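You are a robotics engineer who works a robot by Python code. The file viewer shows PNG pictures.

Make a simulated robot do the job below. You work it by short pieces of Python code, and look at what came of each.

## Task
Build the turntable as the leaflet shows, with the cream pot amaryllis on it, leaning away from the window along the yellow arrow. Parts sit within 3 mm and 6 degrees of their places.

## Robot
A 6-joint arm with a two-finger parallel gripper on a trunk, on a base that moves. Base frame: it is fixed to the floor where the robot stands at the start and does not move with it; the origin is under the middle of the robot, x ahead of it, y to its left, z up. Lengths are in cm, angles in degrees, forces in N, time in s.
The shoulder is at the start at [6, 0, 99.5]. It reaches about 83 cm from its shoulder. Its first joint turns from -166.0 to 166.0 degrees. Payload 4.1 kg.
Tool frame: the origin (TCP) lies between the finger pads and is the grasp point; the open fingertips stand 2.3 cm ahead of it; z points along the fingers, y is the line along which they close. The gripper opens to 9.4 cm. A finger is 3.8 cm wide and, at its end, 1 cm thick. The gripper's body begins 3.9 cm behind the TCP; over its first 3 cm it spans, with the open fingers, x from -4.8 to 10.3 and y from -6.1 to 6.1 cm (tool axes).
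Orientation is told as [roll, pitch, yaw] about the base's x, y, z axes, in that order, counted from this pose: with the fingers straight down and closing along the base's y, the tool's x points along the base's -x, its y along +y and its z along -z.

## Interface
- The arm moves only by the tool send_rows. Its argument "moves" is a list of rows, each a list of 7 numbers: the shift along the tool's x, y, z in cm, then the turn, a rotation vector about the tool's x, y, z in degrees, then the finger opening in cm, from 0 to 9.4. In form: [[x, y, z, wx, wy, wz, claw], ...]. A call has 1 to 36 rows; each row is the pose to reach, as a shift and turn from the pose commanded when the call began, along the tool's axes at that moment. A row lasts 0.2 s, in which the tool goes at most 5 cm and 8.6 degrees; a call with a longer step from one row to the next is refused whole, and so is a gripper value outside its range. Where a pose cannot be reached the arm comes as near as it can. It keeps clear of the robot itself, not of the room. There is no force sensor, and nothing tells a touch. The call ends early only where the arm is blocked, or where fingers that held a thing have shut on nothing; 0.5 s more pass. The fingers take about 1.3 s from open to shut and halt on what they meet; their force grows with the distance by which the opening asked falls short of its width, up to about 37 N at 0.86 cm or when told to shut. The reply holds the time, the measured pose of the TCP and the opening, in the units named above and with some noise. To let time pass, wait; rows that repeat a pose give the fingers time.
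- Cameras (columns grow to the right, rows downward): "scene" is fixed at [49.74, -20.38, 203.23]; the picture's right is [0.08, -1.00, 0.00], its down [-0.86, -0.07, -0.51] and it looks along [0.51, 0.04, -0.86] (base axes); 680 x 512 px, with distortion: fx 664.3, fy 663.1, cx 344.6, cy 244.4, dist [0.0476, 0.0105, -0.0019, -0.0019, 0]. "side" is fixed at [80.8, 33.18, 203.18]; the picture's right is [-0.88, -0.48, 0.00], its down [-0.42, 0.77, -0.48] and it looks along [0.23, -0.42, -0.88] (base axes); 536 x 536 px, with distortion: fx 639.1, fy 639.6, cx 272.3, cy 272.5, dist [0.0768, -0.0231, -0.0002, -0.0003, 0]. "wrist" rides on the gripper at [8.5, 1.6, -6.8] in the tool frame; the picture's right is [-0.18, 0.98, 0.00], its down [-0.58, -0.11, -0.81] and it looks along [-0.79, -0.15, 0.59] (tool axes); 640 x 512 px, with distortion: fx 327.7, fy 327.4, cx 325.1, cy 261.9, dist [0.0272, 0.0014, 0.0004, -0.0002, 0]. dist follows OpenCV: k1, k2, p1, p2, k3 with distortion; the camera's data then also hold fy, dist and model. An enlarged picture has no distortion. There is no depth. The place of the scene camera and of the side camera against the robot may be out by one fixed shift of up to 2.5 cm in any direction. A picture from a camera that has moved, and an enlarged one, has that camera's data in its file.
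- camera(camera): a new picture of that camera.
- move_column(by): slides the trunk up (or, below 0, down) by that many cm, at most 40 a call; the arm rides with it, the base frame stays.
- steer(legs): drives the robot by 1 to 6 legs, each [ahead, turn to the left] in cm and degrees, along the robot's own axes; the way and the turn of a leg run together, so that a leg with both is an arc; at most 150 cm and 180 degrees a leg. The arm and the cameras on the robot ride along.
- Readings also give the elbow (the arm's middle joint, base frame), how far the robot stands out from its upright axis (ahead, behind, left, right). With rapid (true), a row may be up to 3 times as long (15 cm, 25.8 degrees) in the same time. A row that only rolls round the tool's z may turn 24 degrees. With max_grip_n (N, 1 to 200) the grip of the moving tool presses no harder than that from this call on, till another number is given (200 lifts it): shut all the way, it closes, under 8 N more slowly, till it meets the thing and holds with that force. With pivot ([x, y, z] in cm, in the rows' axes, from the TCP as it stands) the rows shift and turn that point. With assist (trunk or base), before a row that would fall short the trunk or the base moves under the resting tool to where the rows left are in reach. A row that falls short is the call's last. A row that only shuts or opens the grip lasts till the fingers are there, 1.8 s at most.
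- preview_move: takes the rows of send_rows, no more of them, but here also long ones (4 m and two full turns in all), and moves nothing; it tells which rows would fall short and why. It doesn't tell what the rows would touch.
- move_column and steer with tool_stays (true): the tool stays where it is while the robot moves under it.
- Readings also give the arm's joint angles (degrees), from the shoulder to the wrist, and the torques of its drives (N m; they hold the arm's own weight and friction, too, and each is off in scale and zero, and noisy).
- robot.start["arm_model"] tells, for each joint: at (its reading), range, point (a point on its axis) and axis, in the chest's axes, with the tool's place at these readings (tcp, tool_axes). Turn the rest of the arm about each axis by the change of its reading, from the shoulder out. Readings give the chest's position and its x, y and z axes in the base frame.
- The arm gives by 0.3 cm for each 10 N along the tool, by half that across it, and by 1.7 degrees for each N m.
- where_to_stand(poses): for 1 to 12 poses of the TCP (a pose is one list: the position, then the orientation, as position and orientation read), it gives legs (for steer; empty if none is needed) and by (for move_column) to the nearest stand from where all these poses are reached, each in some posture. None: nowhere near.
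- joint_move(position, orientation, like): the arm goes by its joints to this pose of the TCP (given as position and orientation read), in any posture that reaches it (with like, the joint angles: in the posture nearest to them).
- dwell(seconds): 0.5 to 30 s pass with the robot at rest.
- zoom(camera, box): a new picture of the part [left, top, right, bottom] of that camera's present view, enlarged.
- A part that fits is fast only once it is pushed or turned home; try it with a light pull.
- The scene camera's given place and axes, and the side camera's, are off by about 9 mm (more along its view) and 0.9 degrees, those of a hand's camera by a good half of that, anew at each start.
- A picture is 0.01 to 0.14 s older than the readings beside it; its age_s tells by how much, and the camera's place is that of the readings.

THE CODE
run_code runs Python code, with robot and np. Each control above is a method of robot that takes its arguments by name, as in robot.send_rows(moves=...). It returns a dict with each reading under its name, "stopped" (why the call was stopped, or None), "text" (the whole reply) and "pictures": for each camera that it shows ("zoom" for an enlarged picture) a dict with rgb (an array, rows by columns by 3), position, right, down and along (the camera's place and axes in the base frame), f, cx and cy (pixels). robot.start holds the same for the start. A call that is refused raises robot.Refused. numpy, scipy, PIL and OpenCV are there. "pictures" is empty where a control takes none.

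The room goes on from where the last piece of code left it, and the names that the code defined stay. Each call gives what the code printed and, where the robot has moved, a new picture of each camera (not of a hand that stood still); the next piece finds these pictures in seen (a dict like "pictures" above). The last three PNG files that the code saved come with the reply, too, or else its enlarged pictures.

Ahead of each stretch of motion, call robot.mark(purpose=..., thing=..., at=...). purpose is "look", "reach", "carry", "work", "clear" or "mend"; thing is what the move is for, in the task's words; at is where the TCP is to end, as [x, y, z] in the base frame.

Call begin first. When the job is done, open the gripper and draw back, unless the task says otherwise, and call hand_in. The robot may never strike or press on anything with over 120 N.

Request:
begin()

```text
The code runs in /workdir/runs/start0.
time: 0.0
position: [27.82, -30.22, 108.44]
orientation: [0.1, 0.1, 0.0]
opening: 9.4
joint angles: [54.1, 0.0, 0.0, 103.9, 0.0, 76.1, -54.1]
joint torques: [-0.12, -9.01, 0.3, -7.87, 0.03, 0.05, 0.03]
elbow: [7.93, -2.96, 130.72]
trunk travel left (down, up): [-42.5, 16.5]
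robot x, y, heading: [-0.05, -0.14, -0.0]
stands out: [33.0, 26.1, 26.8, 36.2]
chest position: [0.1, -0.02, 99.4]
chest axes: [[1.0, 0.0, 0.0], [0.0, 1.0, 0.0], [0.0, 0.0, 1.0]]
at 0 s; pictures: scene, wrist, side
```

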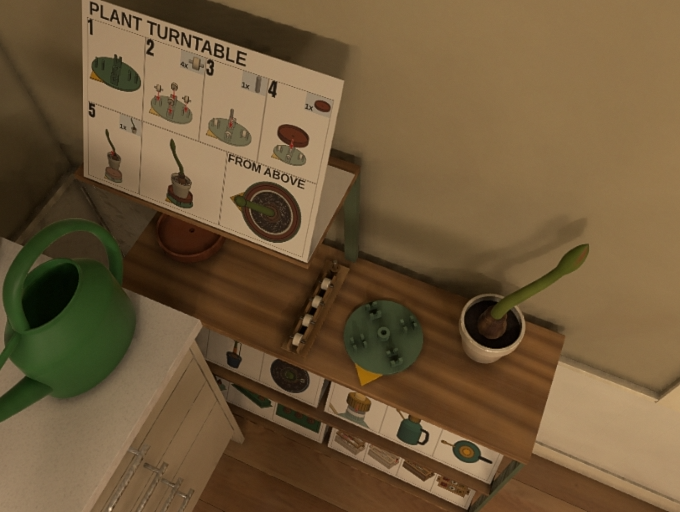

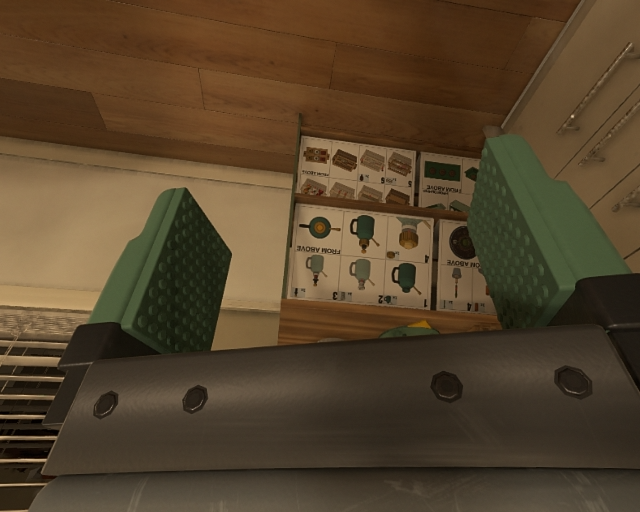

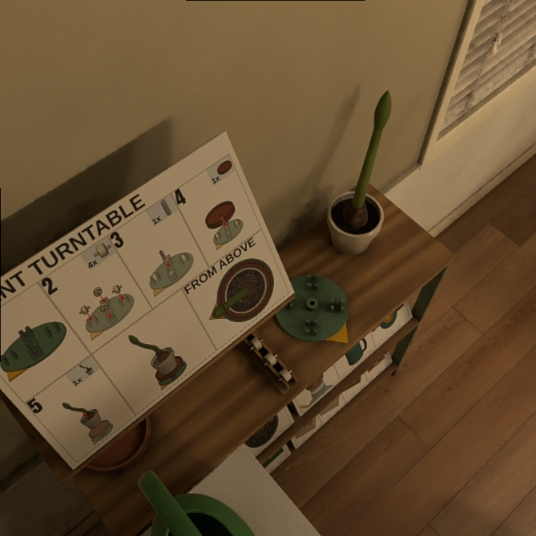

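```python
from PIL import Image
import cv2
print(robot.start.keys())
print(robot.start['arm_model'])
def save(p,name):
    Image.fromarray(p['rgb'] if isinstance(p,dict) else p).save(name)
Z={}
def zoom(cam,box,name):
    r=robot.zoom(camera=cam,box=box); p=r['pictures']['zoom']; Z[name]=p; save(p,name+'.png'); return p
p=zoom('scene',[80,0,220,130],'l1'); print({k:v for k,v in p.items() if k!='rgb'},p['rgb'].shape)
p=zoom('scene',[200,50,350,180],'l2')
p=zoom('scene',[80,100,320,270],'l3')
```

```text
dict_keys(['stopped', 'text', 'time', 'position', 'orientation', 'opening', 'joint angles', 'joint torques', 'elbow', 'trunk travel left (down, up)', 'robot x, y, heading', 'stands out', 'chest position', 'chest axes', 'pictures', 'arm_model'])
{'at': [54.13, 0.02, 0.0, 103.91, 0.0, 76.08, -54.13], 'range': [[-164.0, 164.0], [-84.0, 118.0], [0.0, 0.0], [2.0, 147.0], [-164.0, 164.0], [-115.0, 115.0], [-172.0, 172.0]], 'point': [[6.0, 0.0, -16.08], [6.0, 0.0, 0.01], [6.01, 0.0, 9.37], [8.13, -2.95, 31.22], [14.78, -12.13, 32.14], [27.8, -30.15, 26.63], [27.8, -30.15, 19.63]], 'axis': [[0.0, 0.0, -1.0], [0.8104, 0.5859, 0.0], [0.0, 0.0, 0.0], [0.8104, 0.5859, 0.0], [0.5687, -0.7865, -0.2407], [0.8103, 0.586, -0.0001], [-0.0002, 0.0001, -1.0]], 'slides': [False, False, False, False, False, False, False], 'tcp': [27.8, -30.14, 8.93], 'tool_axes': [[-1.0, 0.0, 0.0002], [0.0, 1.0, 0.0001], [-0.0002, 0.0001, -1.0]]}
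{'position': array([ 49.74, -20.38, 203.23]), 'right': array([ 0.077, -0.997,  0.   ]), 'down': array([-0.8587, -0.0663, -0.5081]), 'along': array([ 0.5066,  0.0391, -0.8613]), 'f': 2642.1, 'cx': 1104.6, 'cy': 962.8, 'age_s': 0.095} (513, 680, 3)
at 0 s; pictures: l1.png, l2.png, l3.png
```

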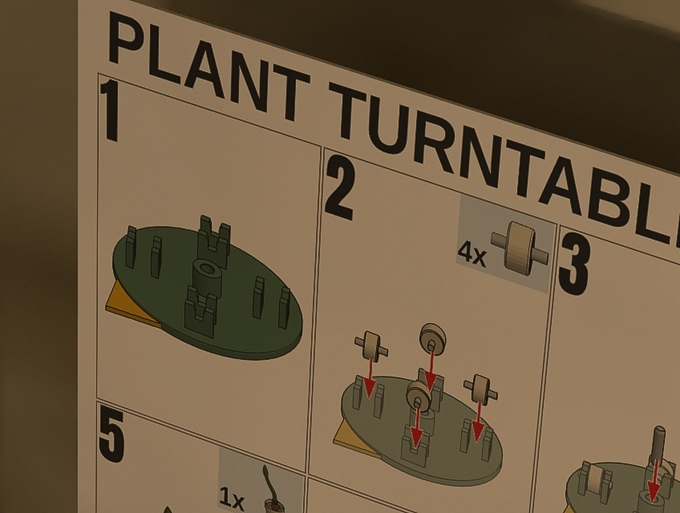

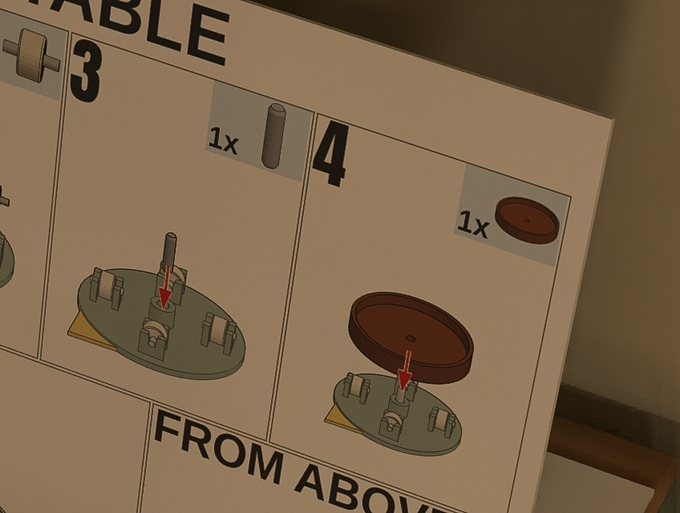

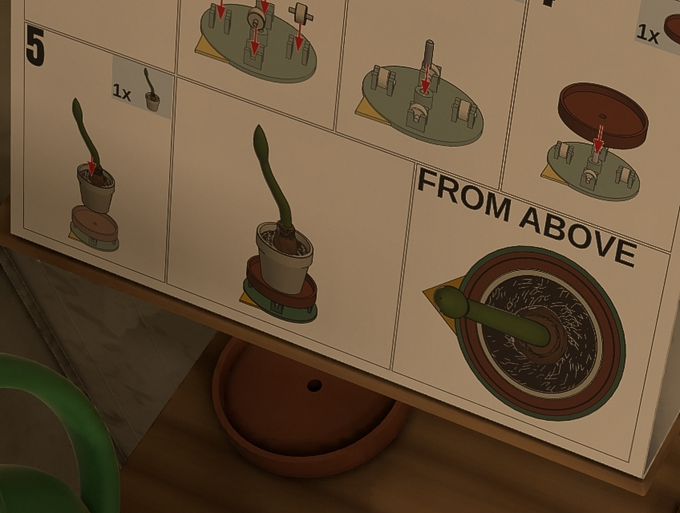

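```python
p=zoom('scene',[270,250,390,360],'rack_sc')
p=zoom('scene',[325,290,440,390],'base_sc')
p=zoom('side',[230,310,320,400],'rack_sd')
```

```text
at 0 s; pictures: rack_sc.png, base_sc.png, rack_sd.png
```

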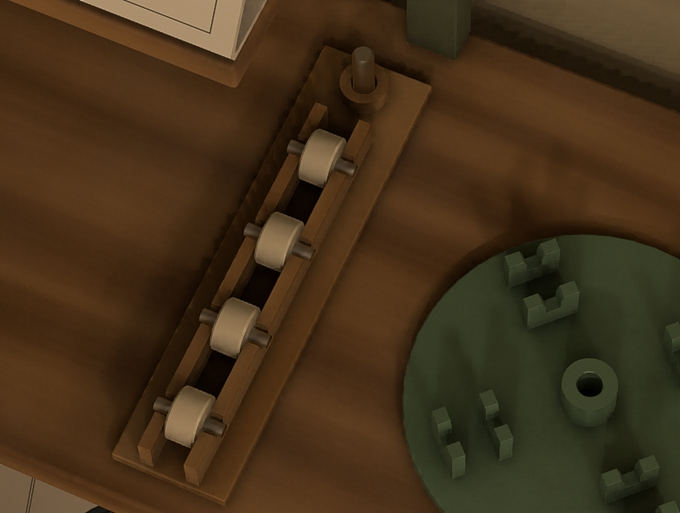

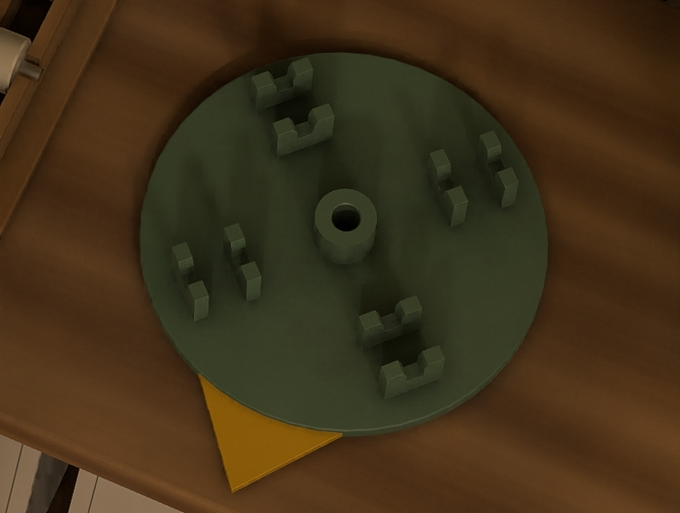

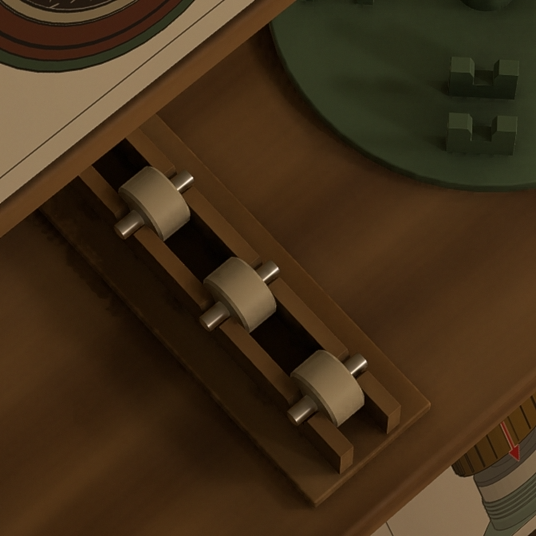

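```python
p=zoom('side',[268,265,358,355],'base_sd')
p=zoom('side',[60,390,180,510],'sau_sd')
p=zoom('side',[280,80,460,260],'pot_sd')
```

```text
at 0 s; pictures: base_sd.png, sau_sd.png, pot_sd.png
```

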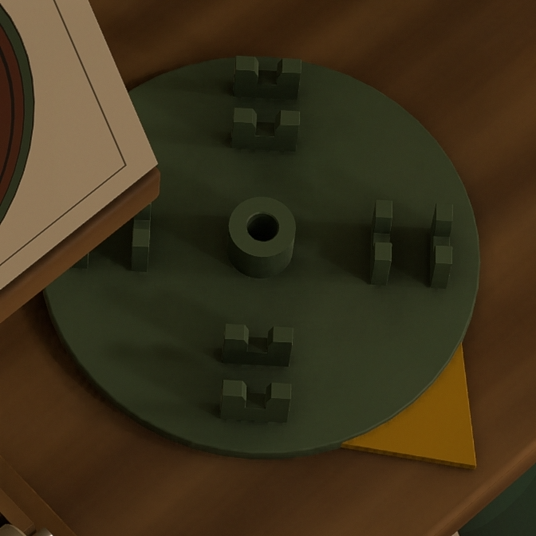

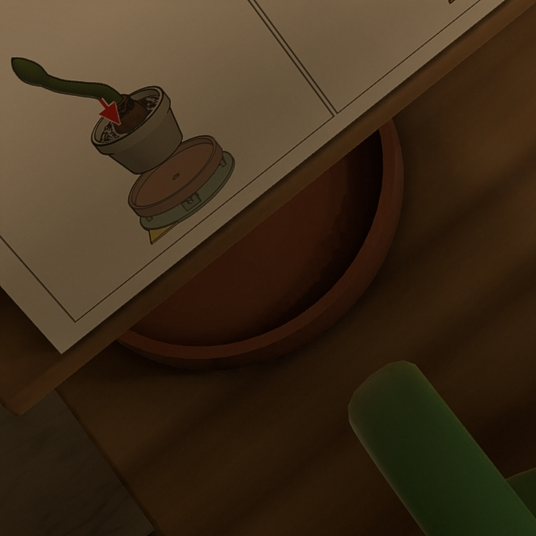

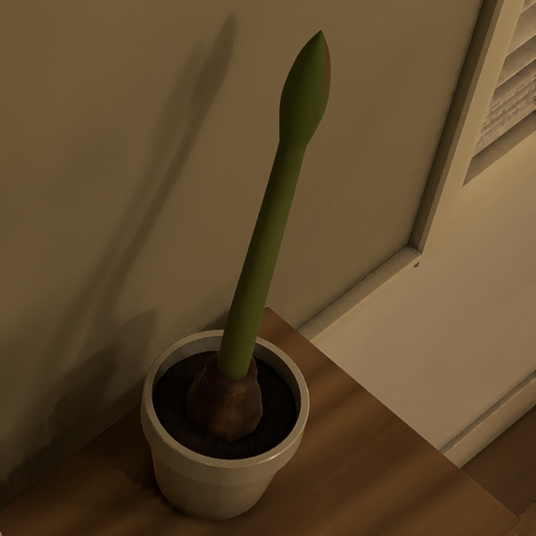

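```python
p=zoom('scene',[130,185,250,275],'sau_sc')
p=zoom('scene',[440,230,610,370],'pot_sc')
p=zoom('scene',[40,130,400,400],'shelf_sc')
```

```text
at 0 s; pictures: sau_sc.png, pot_sc.png, shelf_sc.png
```

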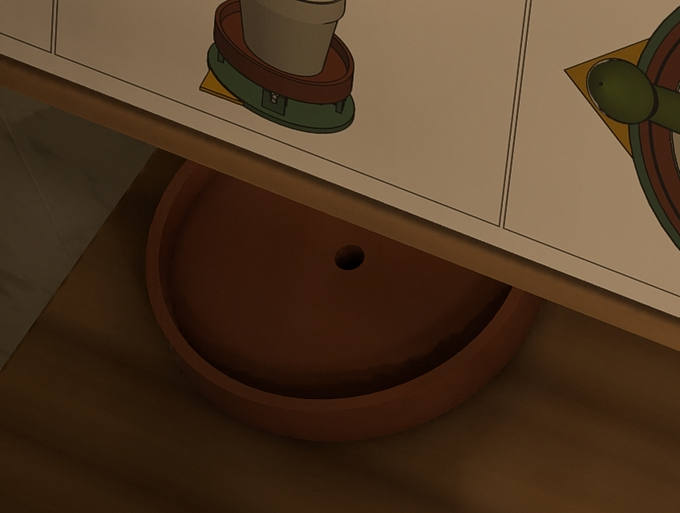

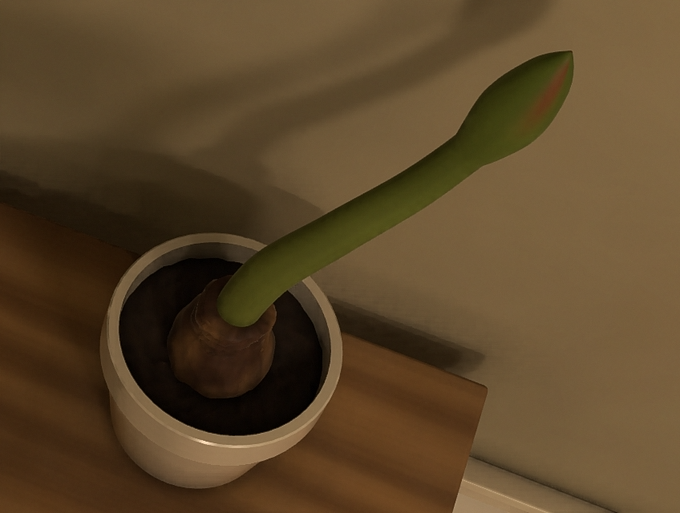

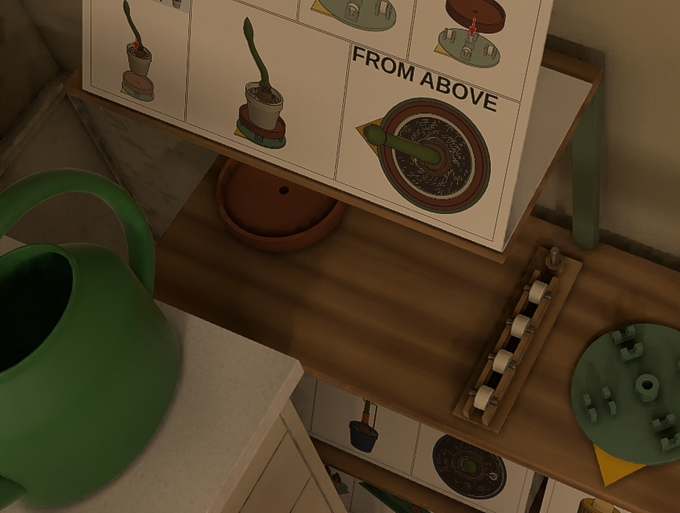

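```python
from scipy.spatial.transform import Rotation as Rot
from scipy.optimize import least_squares
np.set_printoptions(precision=2,suppress=True,linewidth=150)
S0=robot.start['pictures']
for k,p in S0.items(): print(k,{a:b for a,b in p.items() if a!='rgb'})
def camR(p): return np.array([p['right'],p['down'],p['along']]).T
def ray(p,uv):
    u,v=uv
    if 'dist' in p and p['dist'] is not None:
        K=np.array([[p['f'],0,p['cx']],[0,p.get('fy',p['f']),p['cy']],[0,0,1.]])
        x,y=cv2.undistortPoints(np.array([[[u,v]]],float),K,np.array(p['dist'],float))[0,0]
    else: x,y=(u-p['cx'])/p['f'],(v-p['cy'])/p.get('fy',p['f'])
    d=camR(p)@np.array([x,y,1.]); return np.array(p['position'],float),d/np.linalg.norm(d)
def proj(p,X):
    X=np.atleast_2d(np.array(X,float)); c=(X-np.array(p['position']))@camR(p)
    x,y=c[:,0]/c[:,2],c[:,1]/c[:,2]
    if 'dist' in p and p['dist'] is not None:
        k1,k2,p1,p2,k3=p['dist']; r2=x*x+y*y; g=1+k1*r2+k2*r2**2+k3*r2**3
        x,y=x*g+2*p1*x*y+p2*(r2+2*x*x),y*g+p1*(r2+2*y*y)+2*p2*x*y
    return np.c_[p['f']*x+p['cx'],p.get('fy',p['f'])*y+p['cy']]
def tri(obs):
    A=np.zeros((3,3));b=np.zeros(3);rs=[ray(p,uv) for p,uv in obs]
    for o,d in rs:
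        M=np.eye(3)-np.outer(d,d);A+=M;b+=M@o
    X=np.linalg.solve(A,b)
    return X,[round(float(np.linalg.norm(np.cross(X-o,d))),2) for o,d in rs]
def onz(p,uv,z):
    o,d=ray(p,uv); return o+d*(z-o[2])/d[2]
pairs={
'hub':[('base_sc',(346,216)),('base_sd',(263,227))],
'arrowtip':[('base_sc',(232,490)),('base_sd',(476,465))],
'arrowL':[('base_sc',(199,375)),('base_sd',(342,445))],
'arrowR':[('base_sc',(341,435)),('base_sd',(462,345))],
'r1':[('rack_sc',(190,416)),('rack_sd',(327,388))],
'r2':[('rack_sc',(235,327)),('rack_sd',(239,294))],
'r3':[('rack_sc',(279,241)),('rack_sd',(154,203))],
'rackFL':[('rack_sc',(113,456)),('rack_sd',(315,503))],
'rackFR':[('rack_sc',(224,500)),('rack_sd',(430,403))],
'tip':[('pot_sc',(572,51)),('pot_sd',(321,30))],
'shelfBR':[('pot_sc',(488,386)),('pot_sd',(267,307))],
'potrim':[('pot_sc',(224,339)),('pot_sd',(227,397))],
'leafBR':[('rack_sc',(236,58)),('base_sd',(158,165))],
}
for k,o in pairs.items(): print(k,*tri([(Z[a],b) for a,b in o]))
print('shelfFR',tri([(S0['scene'],(529,463)),(S0['side'],(453,259))]))
print('leafTR',tri([(S0['scene'],(344,80)),(S0['side'],(225,131))]))
print('counter corner',tri([(S0['scene'],(201,322)),(S0['side'],(245,445))]))
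print('arrowtip wrist',tri([(Z['base_sc'],(232,490)),(Z['base_sd'],(476,465)),(S0['wrist'],(424,320))]))
```

```text
scene {'position': array([ 49.74, -20.38, 203.23]), 'right': array([ 0.08, -1.  ,  0.  ]), 'down': array([-0.86, -0.07, -0.51]), 'along': array([ 0.51,  0.04, -0.86]), 'f': 664.3, 'cx': 344.6, 'cy': 244.4, 'fy': 663.1, 'dist': array([ 0.05,  0.01, -0.  , -0.  ,  0.  ]), 'model': 'radial', 'age_s': 0.095}
wrist {'position': array([ 19.48, -28.71, 115.22]), 'right': array([ 0.18,  0.98, -0.  ]), 'down': array([ 0.58, -0.11,  0.81]), 'along': array([ 0.79, -0.15, -0.59]), 'f': 327.7, 'cx': 325.1, 'cy': 261.9, 'fy': 327.4, 'dist': array([ 0.03,  0.  ,  0.  , -0.  ,  0.  ]), 'model': 'radial', 'age_s': 0.047}
side {'position': array([ 80.8 ,  33.18, 203.18]), 'right': array([-0.88, -0.48,  0.  ]), 'down': array([-0.42,  0.77, -0.48]), 'along': array([ 0.23, -0.42, -0.88]), 'f': 639.1, 'cx': 272.3, 'cy': 272.5, 'fy': 639.6, 'dist': array([ 0.08, -0.02, -0.  , -0.  ,  0.  ]), 'model': 'radial', 'age_s': 0.069}
hub [102.71 -24.14  79.45] [0.03, 0.03]
arrowtip [ 92.12 -20.43  77.23] [0.01, 0.01]
arrowL [ 96.65 -18.85  77.13] [0.01, 0.01]
arrowR [ 94.63 -24.46  77.14] [0.02, 0.02]
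r1 [100.11  -7.13  79.03] [0.04, 0.04]
r2 [104.38  -8.63  79.1 ] [0.05, 0.05]
r3 [108.63 -10.14  79.15] [0.05, 0.05]
rackFL [98.75 -3.85 77.3 ] [0.08, 0.08]
rackFR [96.98 -8.85 77.56] [0.03, 0.03]
tip [104.34 -53.59 115.15] [0.15, 0.15]
shelfBR [105.91 -61.08  76.8 ] [0.13, 0.13]
potrim [102.89 -44.37  87.33] [0.04, 0.04]
leafBR [100.8  -10.44 109.75] [0.1, 0.1]
shelfFR (array([ 80.46, -52.62,  74.24]), [0.22, 0.22])
leafTR (array([114.93, -15.23, 136.33]), [0.1, 0.1])
counter corner (array([98.85, 10.56, 87.38]), [0.07, 0.07])
arrowtip wrist (array([ 91.43, -19.46,  80.87]), [1.09, 0.66, 0.58])
at 0 s; pictures: none, as the robot has not moved
```

```python
sc,sd,wr=S0['scene'],S0['side'],S0['wrist']
a=np.radians(-19.4); U=np.array([np.cos(a),np.sin(a),0]); V=np.array([-np.sin(a),np.cos(a),0])
def uv(X): X=np.array(X); return np.array([X@U,X@V,X[2]])
for n,P in [('counter corner',onz(sc,(201,322),87.4)),('counter edge',onz(sc,(88,511),87.4)),('counter edge2',onz(sc,(0,238),87.4)),('counter edge sd',onz(sd,(317,535),87.4)),
 ('shelf FR',onz(sc,(529,463),76.8)),('shelf FR sd',onz(sd,(453,259),76.8)),('shelf BR',onz(Z['pot_sc'],(488,386),76.8)),('shelf L',onz(Z['sau_sc'],(0,374),76.8)),('shelf L2',onz(Z['sau_sc'],(157,150),76.8)),
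 ('shelf front',onz(Z['base_sc'],(0,432),76.8)),
 ('saucer hole',onz(Z['sau_sc'],(349,257),77.6)),('pin base',onz(Z['rack_sc'],(363,84),79.5)),('r4',onz(Z['rack_sc'],(322,157),79.15)),
 ('ledge FR',onz(Z['rack_sc'],(236,82),109)),('ledge FL',onz(Z['shelf_sc'],(66,92),109)),('ledge BR',onz(Z['shelf_sc'],(605,68),109)),('post foot',onz(Z['rack_sc'],(452,58),76.8)),
 ('hub',(102.71,-24.14,79.45)),('pot',(102.89,-44.37,87.33)),('tip',(104.34,-53.59,115.15)),('leafTR',(114.93,-15.23,136.33)),('leafBR',(100.8,-10.44,109.75)),('r1',(100.11,-7.13,79.03)),('arrow',(92.12,-20.43,77.23)),
 ('cab foot',onz(sc,(243,441),0))]:
    print(n,np.array(P),uv(P))
p=zoom('scene',[0,200,260,440],'can_sc')
p=zoom('side',[60,380,330,536],'can_sd')
p=zoom('wrist',[260,100,520,350],'w0')
```

```text
counter corner [98.78 10.58 87.4 ] [89.66 42.79 87.4 ]
counter edge [64.65 22.3  87.4 ] [53.57 42.5  87.4 ]
counter edge2 [113.97  53.81  87.4 ] [89.62 88.61 87.4 ]
counter edge sd [80.95 17.46 87.4 ] [70.56 43.36 87.4 ]
shelf FR [ 80.05 -52.1   76.8 ] [ 92.81 -22.55  76.8 ]
shelf FR sd [ 80.29 -50.76  76.8 ] [ 92.6  -21.21  76.8 ]
shelf BR [106.03 -61.16  76.8 ] [120.33 -22.47  76.8 ]
shelf L [118.9   31.99  76.8 ] [101.52  69.66  76.8 ]
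shelf L2 [129.54  28.21  76.8 ] [112.82  69.64  76.8 ]
shelf front [ 93.87 -11.34  76.8 ] [92.31 20.48 76.8 ]
saucer hole [124.69  19.35  77.6 ] [111.19  59.67  77.6 ]
pin base [116.56 -13.18  79.5 ] [114.32  26.28  79.5 ]
r4 [112.89 -11.64  79.15] [110.34  26.52  79.15]
ledge FR [100.37 -10.51 109.  ] [ 98.16  23.43 109.  ]
ledge FL [114.91  31.46 109.  ] [ 97.94  67.84 109.  ]
ledge BR [121.48 -17.82 109.  ] [120.5   23.54 109.  ]
post foot [119.71 -17.05  76.8 ] [118.58  23.68  76.8 ]
hub [102.71 -24.14  79.45] [104.9   11.35  79.45]
pot [102.89 -44.37  87.33] [111.79  -7.67  87.33]
tip [104.34 -53.59 115.15] [116.22 -15.89 115.15]
leafTR [114.93 -15.23 136.33] [113.46  23.81 136.33]
leafBR [100.8  -10.44 109.75] [ 98.54  23.63 109.75]
r1 [100.11  -7.13  79.03] [96.79 26.53 79.03]
arrow [ 92.12 -20.43  77.23] [93.68 11.33 77.23]
cab foot [98.24 14.    0.  ] [88.01 45.83  0.  ]
at 0 s; pictures: can_sc.png, can_sd.png, w0.png
```

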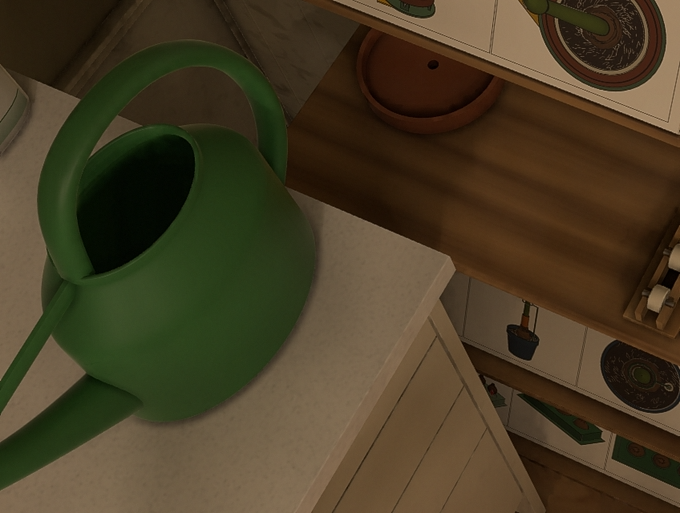

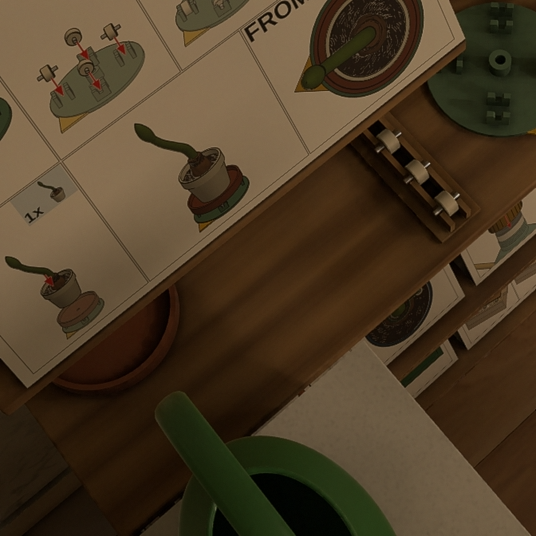

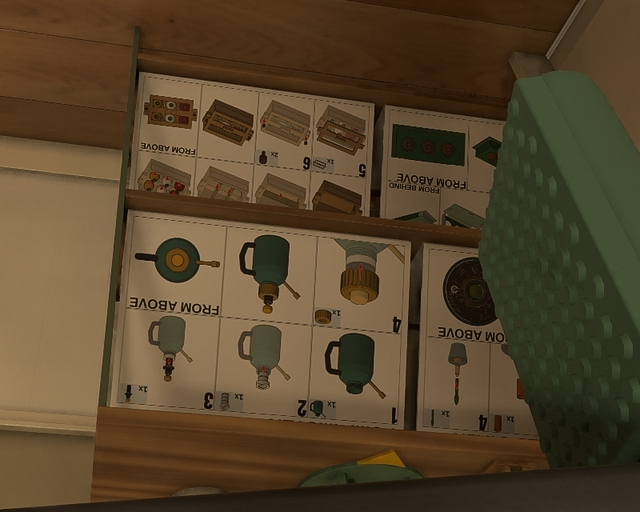

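```python
def bright(p,g=1.8,s=1.5):
    im=p['rgb'] if isinstance(p,dict) else p
    im=(255*np.clip((im/255.)*g,0,1)**0.8).astype(np.uint8)
    return cv2.resize(im,None,fx=s,fy=s,interpolation=cv2.INTER_CUBIC) if s!=1 else im
def zoomb(cam,box,name,g=1.8,s=2):
    r=robot.zoom(camera=cam,box=box); p=r['pictures']['zoom']; 
    q=dict(p); q['rgb']=bright(p,g,s); q['f']=p['f']*s; q['cx']=(p['cx']+.5)*s-.5; q['cy']=(p['cy']+.5)*s-.5
    if 'fy' in q: q['fy']=p['fy']*s
    q['cam']=cam; q['rd']={k:v for k,v in r.items() if k not in('pictures','text')}
    Z[name]=q; save(q,name+'.png'); return q
p=zoomb('scene',[436,285,549,370],'pot1'); print(p['rd'])
p=zoomb('side',[310,175,400,265],'pot2')
p=zoomb('scene',[120,130,233,215],'leafF')
```

```text
{'stopped': None, '6.04 times; it has an f, cx and cy of its own': ''}
at 0 s; pictures: pot1.png, pot2.png, leafF.png
```

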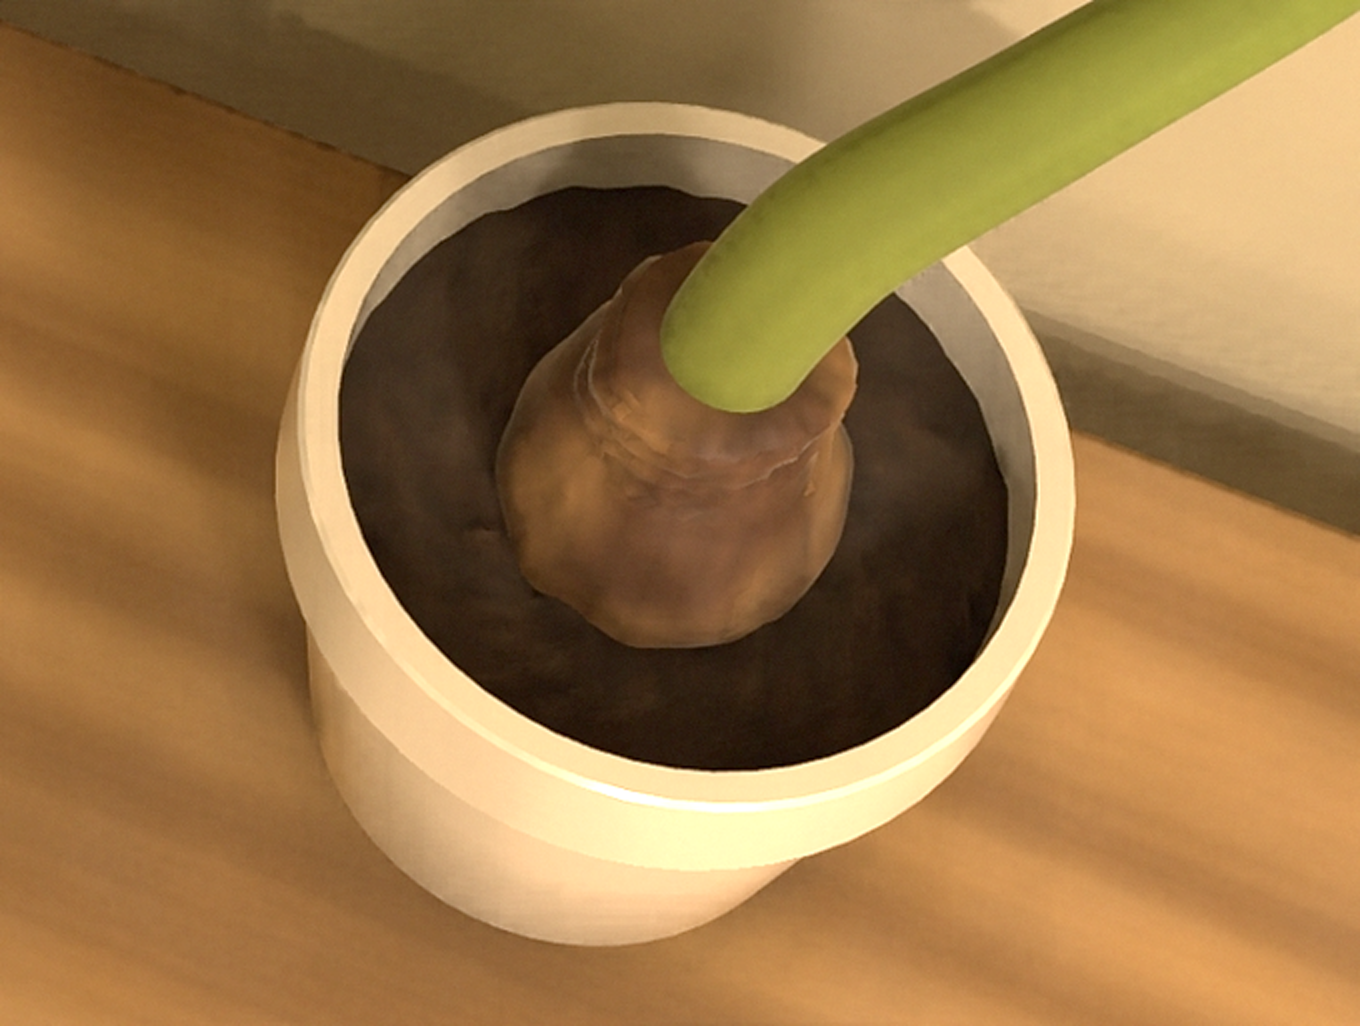

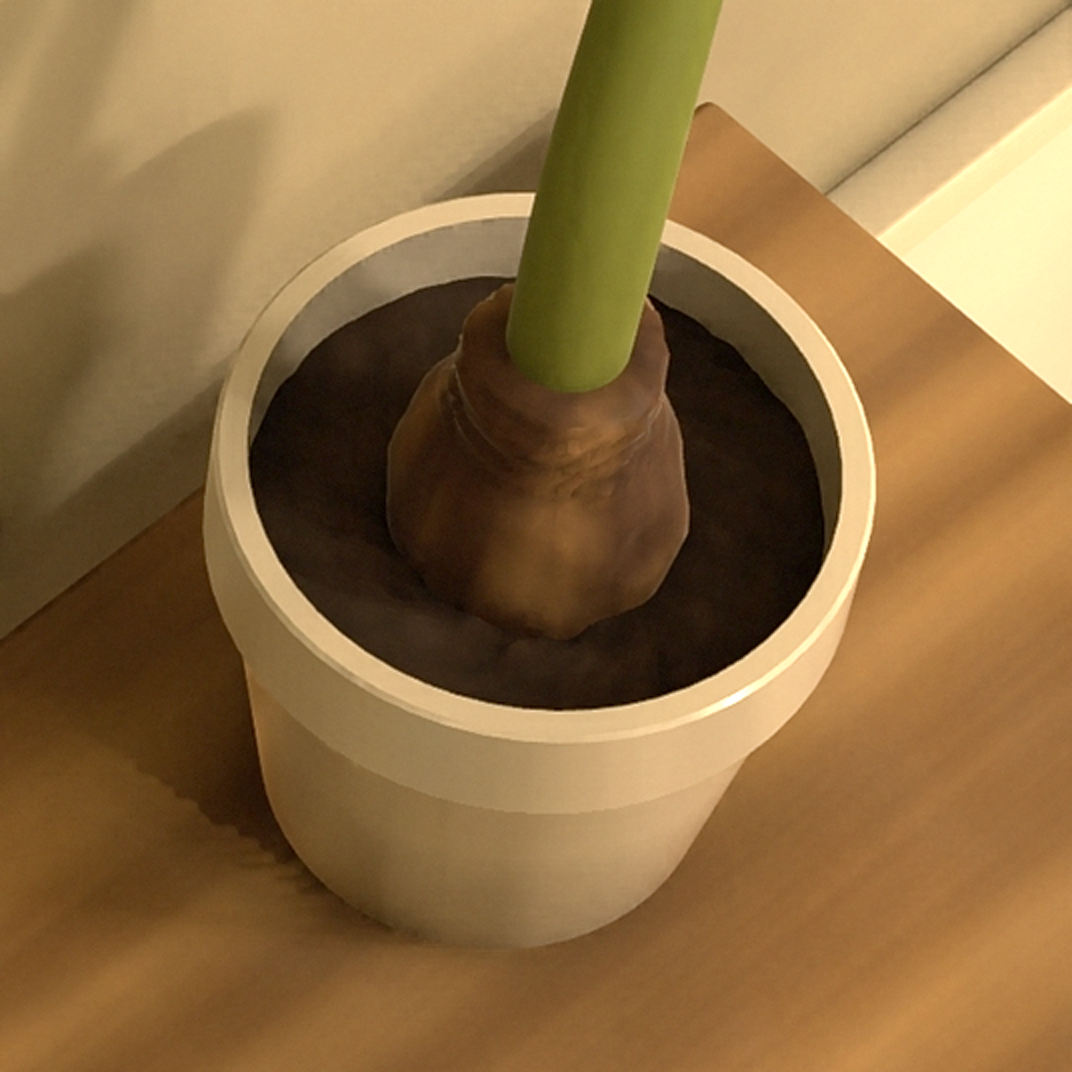

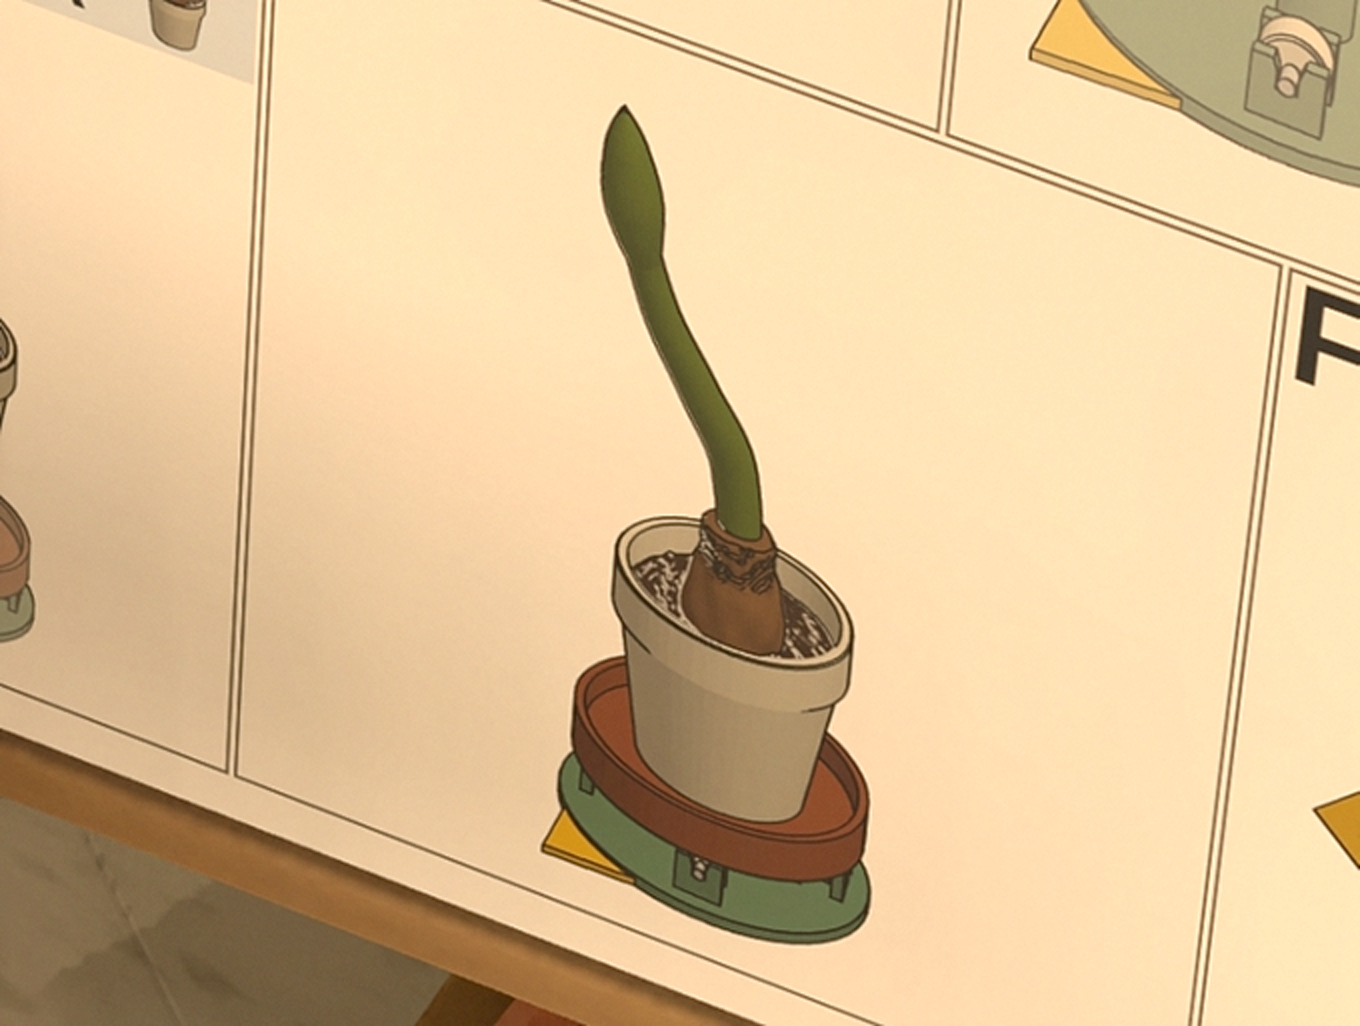

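```python
def fitcirc(obs,x0,fix={}):
    # obs: list of (pic,[uv..]); params cx,cy,z,r
    idx=[i for i in range(4) if i not in fix]
    def full(x):
        y=np.zeros(4); y[idx]=x
        for i,v in fix.items(): y[i]=v
        return y
    def f(x):
        y=full(x); return [np.linalg.norm(onz(p,q,y[2])[:2]-y[:2])-y[3] for p,pts in obs for q in pts]
    r=least_squares(f,np.array(x0,float)[idx]); return full(r.x),round(float(np.sqrt(np.mean(r.fun**2))),3)
P1,P2=Z['pot1'],Z['pot2']
c,e=fitcirc([(P1,[(650,134),(339,420),(725,771),(1036,480),(480,685),(940,707),(430,215)]),(P2,[(510,217),(249,460),(562,710),(843,480),(350,638),(750,648)])],[103,-44,87,5.5]);print('inner rim',c,e)
fx={0:c[0],1:c[1]}
print('outer rim',fitcirc([(P1,[(650,101),(1075,490),(400,187)]),(P2,[(510,192),(876,470),(780,290)])],[0,0,87,6],{**fx,2:c[2]-.1}))
print('band bottom',fitcirc([(P1,[(700,871),(277,490),(400,750),(900,815)]),(P2,[(550,813),(320,738),(204,510),(750,752)])],[0,0,85,6],fx))
print('bottom',fitcirc([(P1,[(610,946),(370,836),(740,910),(480,915)]),(P2,[(500,948),(350,905),(640,902)])],[0,0,77,4],fx))
print('bottom z fix',fitcirc([(P1,[(610,946),(370,836),(740,910),(480,915)]),(P2,[(500,948),(350,905),(640,902)])],[0,0,77,4],{**fx,2:76.8}))
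print('soil',fitcirc([(P1,[(620,187),(470,218),(990,440)]),(P2,[(480,277),(340,325),(790,410)])],[0,0,85,5.3],{**fx,3:c[3]-.15}))
print('stalk base',fitcirc([(P1,[(740,412),(662,345),(690,395),(795,392)]),(P2,[(570,392),(507,335),(530,378),(620,372)])],[103,-44,91,1]))
p=zoomb('scene',[328,295,441,380],'base1')
p=zoomb('side',[268,265,358,355],'base2')
p=zoomb('scene',[265,255,385,360],'rack1')
```

```text
inner rim [102.99 -44.41  87.33   5.43] 0.05
outer rim (array([102.99, -44.41,  87.23,   6.06]), 0.062)
band bottom (array([102.99, -44.41,  84.67,   6.  ]), 0.031)
bottom (array([102.99, -44.41,  77.19,   4.42]), 0.057)
bottom z fix (array([102.99, -44.41,  76.8 ,   4.27]), 0.075)
soil (array([102.99, -44.41,  85.75,   5.28]), 0.093)
stalk base (array([102.98, -44.41,  91.  ,   1.08]), 0.047)
at 0 s; pictures: base1.png, base2.png, rack1.png
```

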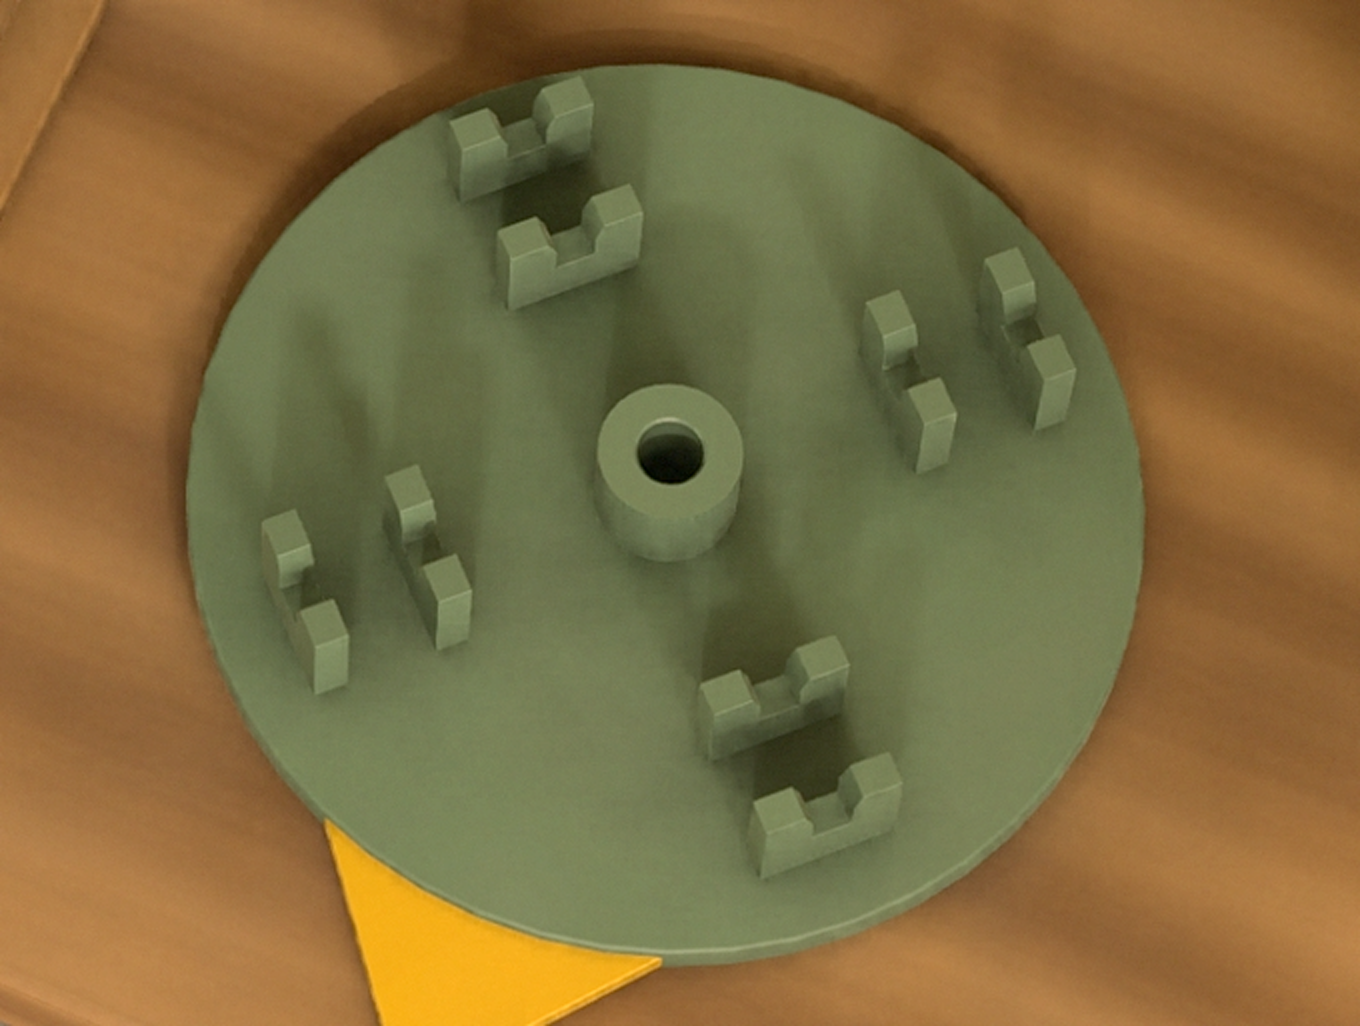

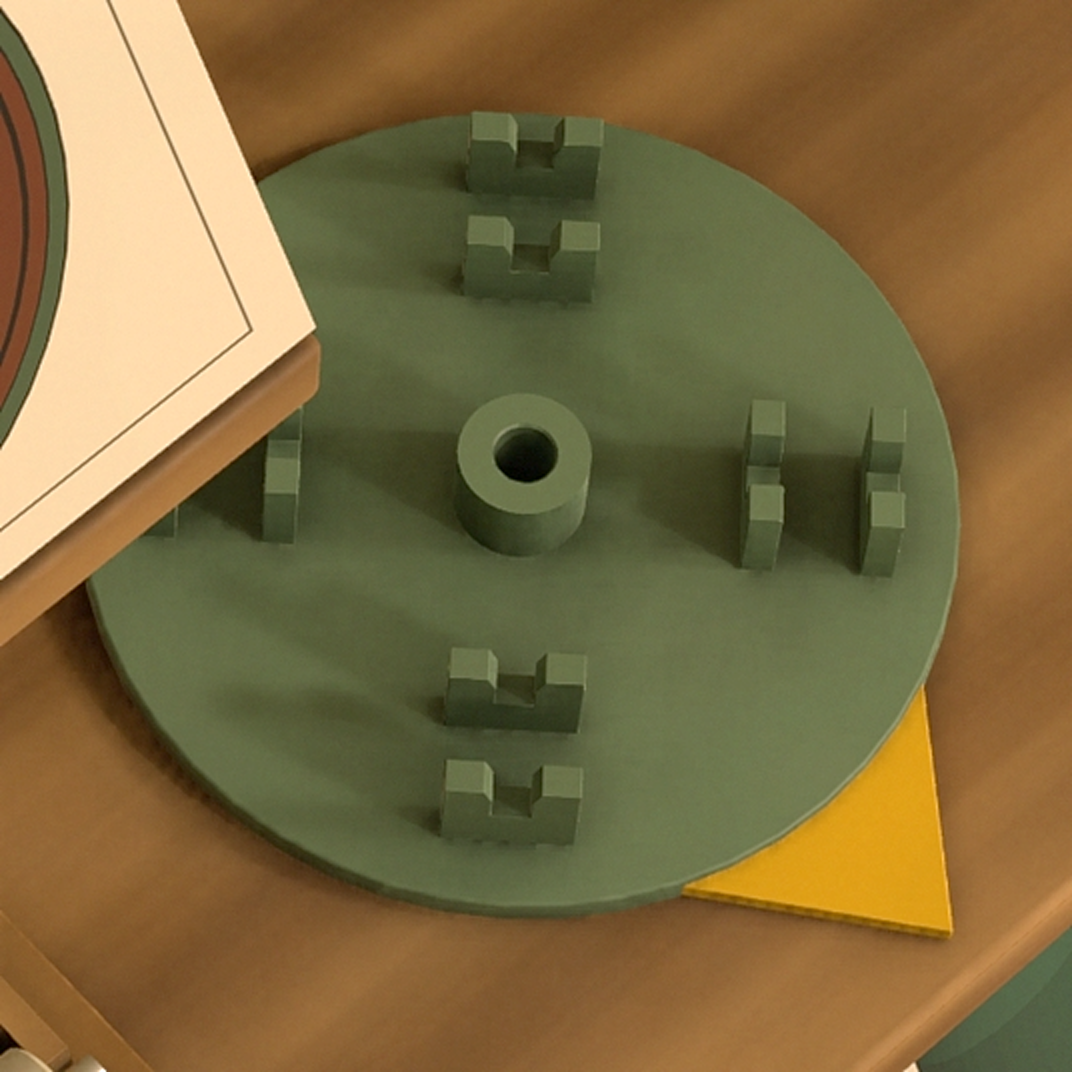

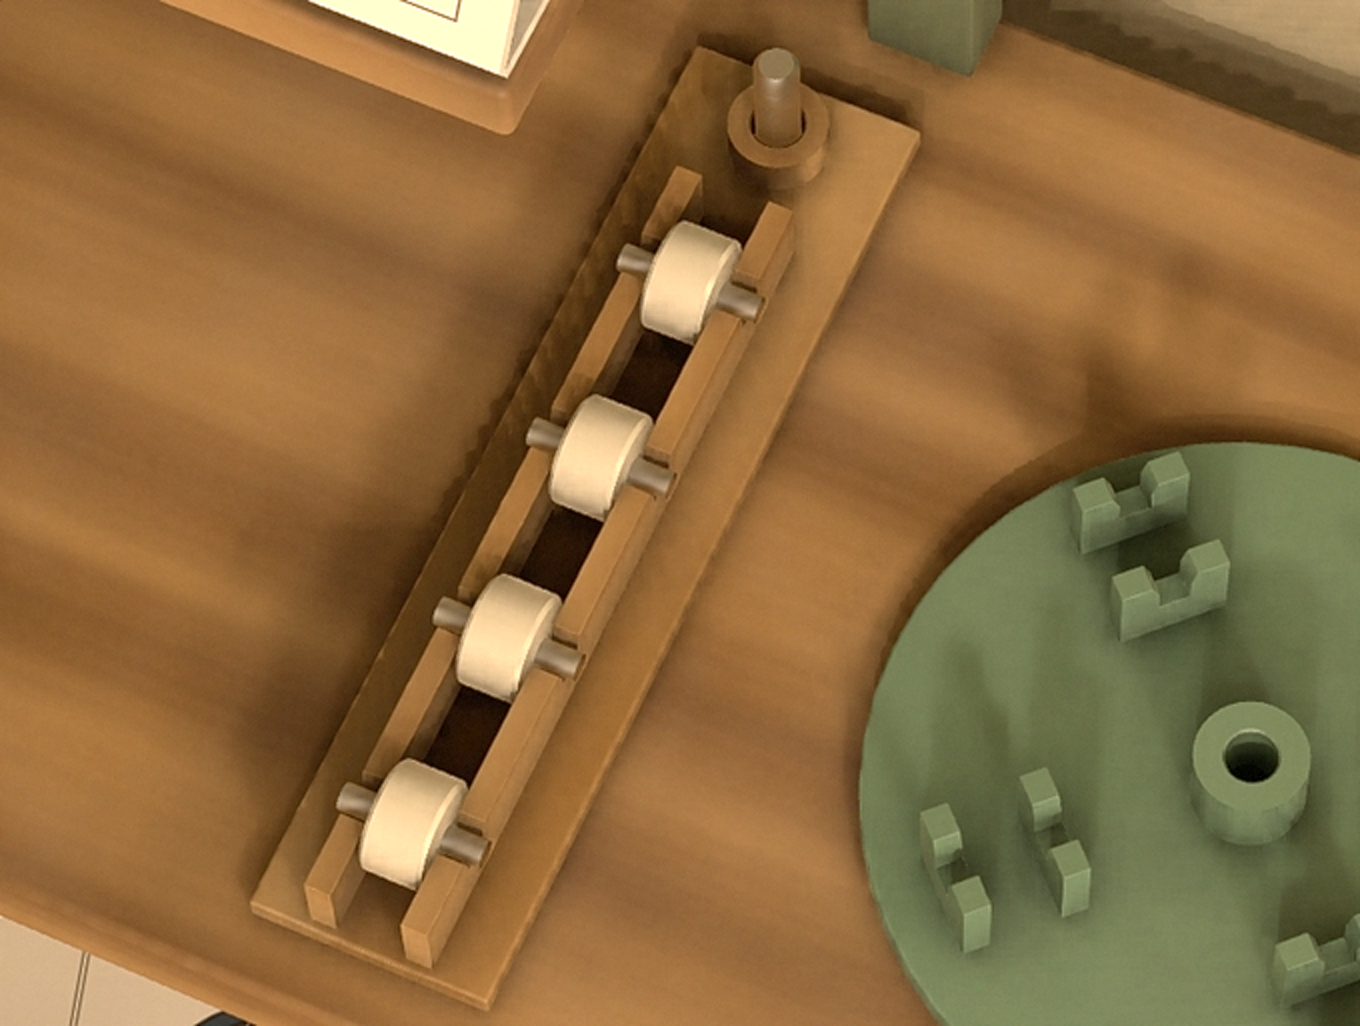

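```python
B1,B2,R1=Z['base1'],Z['base2'],Z['rack1']
FA={'A':135,'B':225,'C':315,'D':45}
o1=[('A',4,-1,1,261,520),('A',3,-1,1,295,509),('A',4,1,1,313,644),('A',3,1,1,348,633),('A',4,1,0,315,694),('A',3,1,0,347,683),('A',2,-1,1,386,475),('A',1,-1,1,419,465),('A',2,1,1,437,600),('A',1,1,1,471,588),('A',2,1,0,437,649),('A',1,1,0,469,638),
('B',1,-1,1,699,684),('B',2,-1,1,711,715),('B',1,1,1,837,636),('B',2,1,1,849,665),('B',3,-1,1,752,801),('B',4,-1,1,765,832),('B',3,1,1,890,753),('B',4,1,1,902,783),('B',4,-1,0,762,878),('B',2,-1,0,710,760),
('C',1,1,1,865,301),('C',2,1,1,899,290),('C',1,-1,1,922,421),('C',2,-1,1,956,410),('C',3,1,1,985,259),('C',4,1,1,1018,248),('C',3,-1,1,1042,378),('C',4,-1,1,1075,366),
('D',1,1,1,510,259),('D',2,1,1,498,231),('D',1,-1,1,642,212),('D',2,-1,1,630,184),('D',3,1,1,462,149),('D',4,1,1,450,121),('D',3,-1,1,593,103),('D',4,-1,1,581,76)]
o2=[('A',1,-1,1,451,648),('A',2,-1,1,449,677),('A',1,1,1,587,655),('A',2,1,1,586,685),('A',3,-1,1,446,760),('A',4,-1,1,444,790),('A',3,1,1,583,768),('A',4,1,1,582,798),('A',4,1,0,575,844),
('B',1,1,1,753,401),('B',2,1,1,785,402),('B',1,-1,1,750,519),('B',2,-1,1,783,521),('B',3,1,1,874,407),('B',4,1,1,907,409),('B',3,-1,1,872,526),('B',4,-1,1,904,528),
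('C',1,1,1,467,244),('C',2,1,1,469,216),('C',1,-1,1,599,250),('C',2,-1,1,600,223),('C',3,1,1,471,139),('C',4,1,1,472,112),('C',3,-1,1,603,146),('C',4,-1,1,604,119)]
def fpt(x,k,i,s,top):
    th=np.radians(x[3]+FA[k]); r=x[3+i]; t=s*x[8]
    return np.array([x[0]+r*np.cos(th)-t*np.sin(th),x[1]+r*np.sin(th)+t*np.cos(th),x[2]-(0 if top else x[9])])
def f(x): return np.concatenate([proj(p,fpt(x,*o[:4]))[0]-o[4:] for p,ob in((B1,o1),(B2,o2)) for o in ob])
r=least_squares(f,[102.7,-24.1,79,-19.4,4,4.6,6.2,6.8,1.2,1.5]); BM=r.x; print(BM,np.sqrt(np.mean(r.fun**2)))
print('hub top',fitcirc([(B1,[(670,384),(598,452),(744,452),(670,520)]),(B2,[(525,394),(458,453),(592,455),(525,514)])],[102.7,-24,79,1.2]))
print('hub hole',fitcirc([(B1,[(670,417),(636,451),(706,451),(671,485)]),(B2,[(526,424),(493,453),(559,455),(526,483)])],[102.7,-24,79,1.2]))
print('disc',fitcirc([(B1,[(650,65),(188,490),(1143,510),(670,950),(330,185),(1020,218)]),(B2,[(420,122),(959,520),(540,905),(200,780),(830,235)])],[102.7,-24,77,8]))
RS=Z['rack_sd']
print('axle1 L',tri([(R1,(343,797)),(RS,(292,418))]),'R',tri([(R1,(483,851)),(RS,(365,360))]))
print('axle2 L',tri([(R1,(439,611)),(RS,(205,323))]),'R',tri([(R1,(578,665)),(RS,(276,267))]))
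print('axle3 L',tri([(R1,(532,431)),(RS,(119,232))]),'R',tri([(R1,(670,484)),(RS,(190,177))]))
print('rail tops',tri([(R1,(305,884)),(RS,(341,458))]),tri([(R1,(329,893)),(RS,(354,447))]),tri([(R1,(402,925)),(RS,(388,416))]),tri([(R1,(429,935)),(RS,(401,406))]))
p=zoomb('scene',[133,190,246,275],'sau1',2.5)
p=zoomb('side',[72,400,162,490],'sau2',3)
p=zoomb('scene',[215,65,340,175],'leaf34',1.4)
```

```text
[102.71 -24.14  79.72 -19.48   4.07   4.64   6.25   6.83   1.2    2.1 ] 1.306290713326152
hub top (array([102.73, -24.16,  79.37,   1.21]), 0.006)
hub hole (array([102.71, -24.16,  79.42,   0.6 ]), 0.01)
disc (array([102.76, -24.17,  77.45,   8.05]), 0.031)
axle1 L (array([100.63,  -5.6 ,  78.98]), [0.07, 0.07]) R (array([99.46, -8.59, 79.29]), [0.02, 0.02])
axle2 L (array([104.88,  -7.12,  79.09]), [0.07, 0.07]) R (array([103.77, -10.11,  79.2 ]), [0.0, 0.0])
axle3 L (array([109.16,  -8.62,  79.07]), [0.06, 0.06]) R (array([108.05, -11.63,  79.16]), [0.01, 0.01])
rail tops (array([98.49, -5.08, 79.34]), [0.02, 0.02]) (array([98.27, -5.6 , 79.46]), [0.01, 0.01]) (array([97.78, -7.15, 79.33]), [0.04, 0.04]) (array([97.59, -7.71, 79.3 ]), [0.01, 0.01])
at 0 s; pictures: sau1.png, sau2.png, leaf34.png
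```

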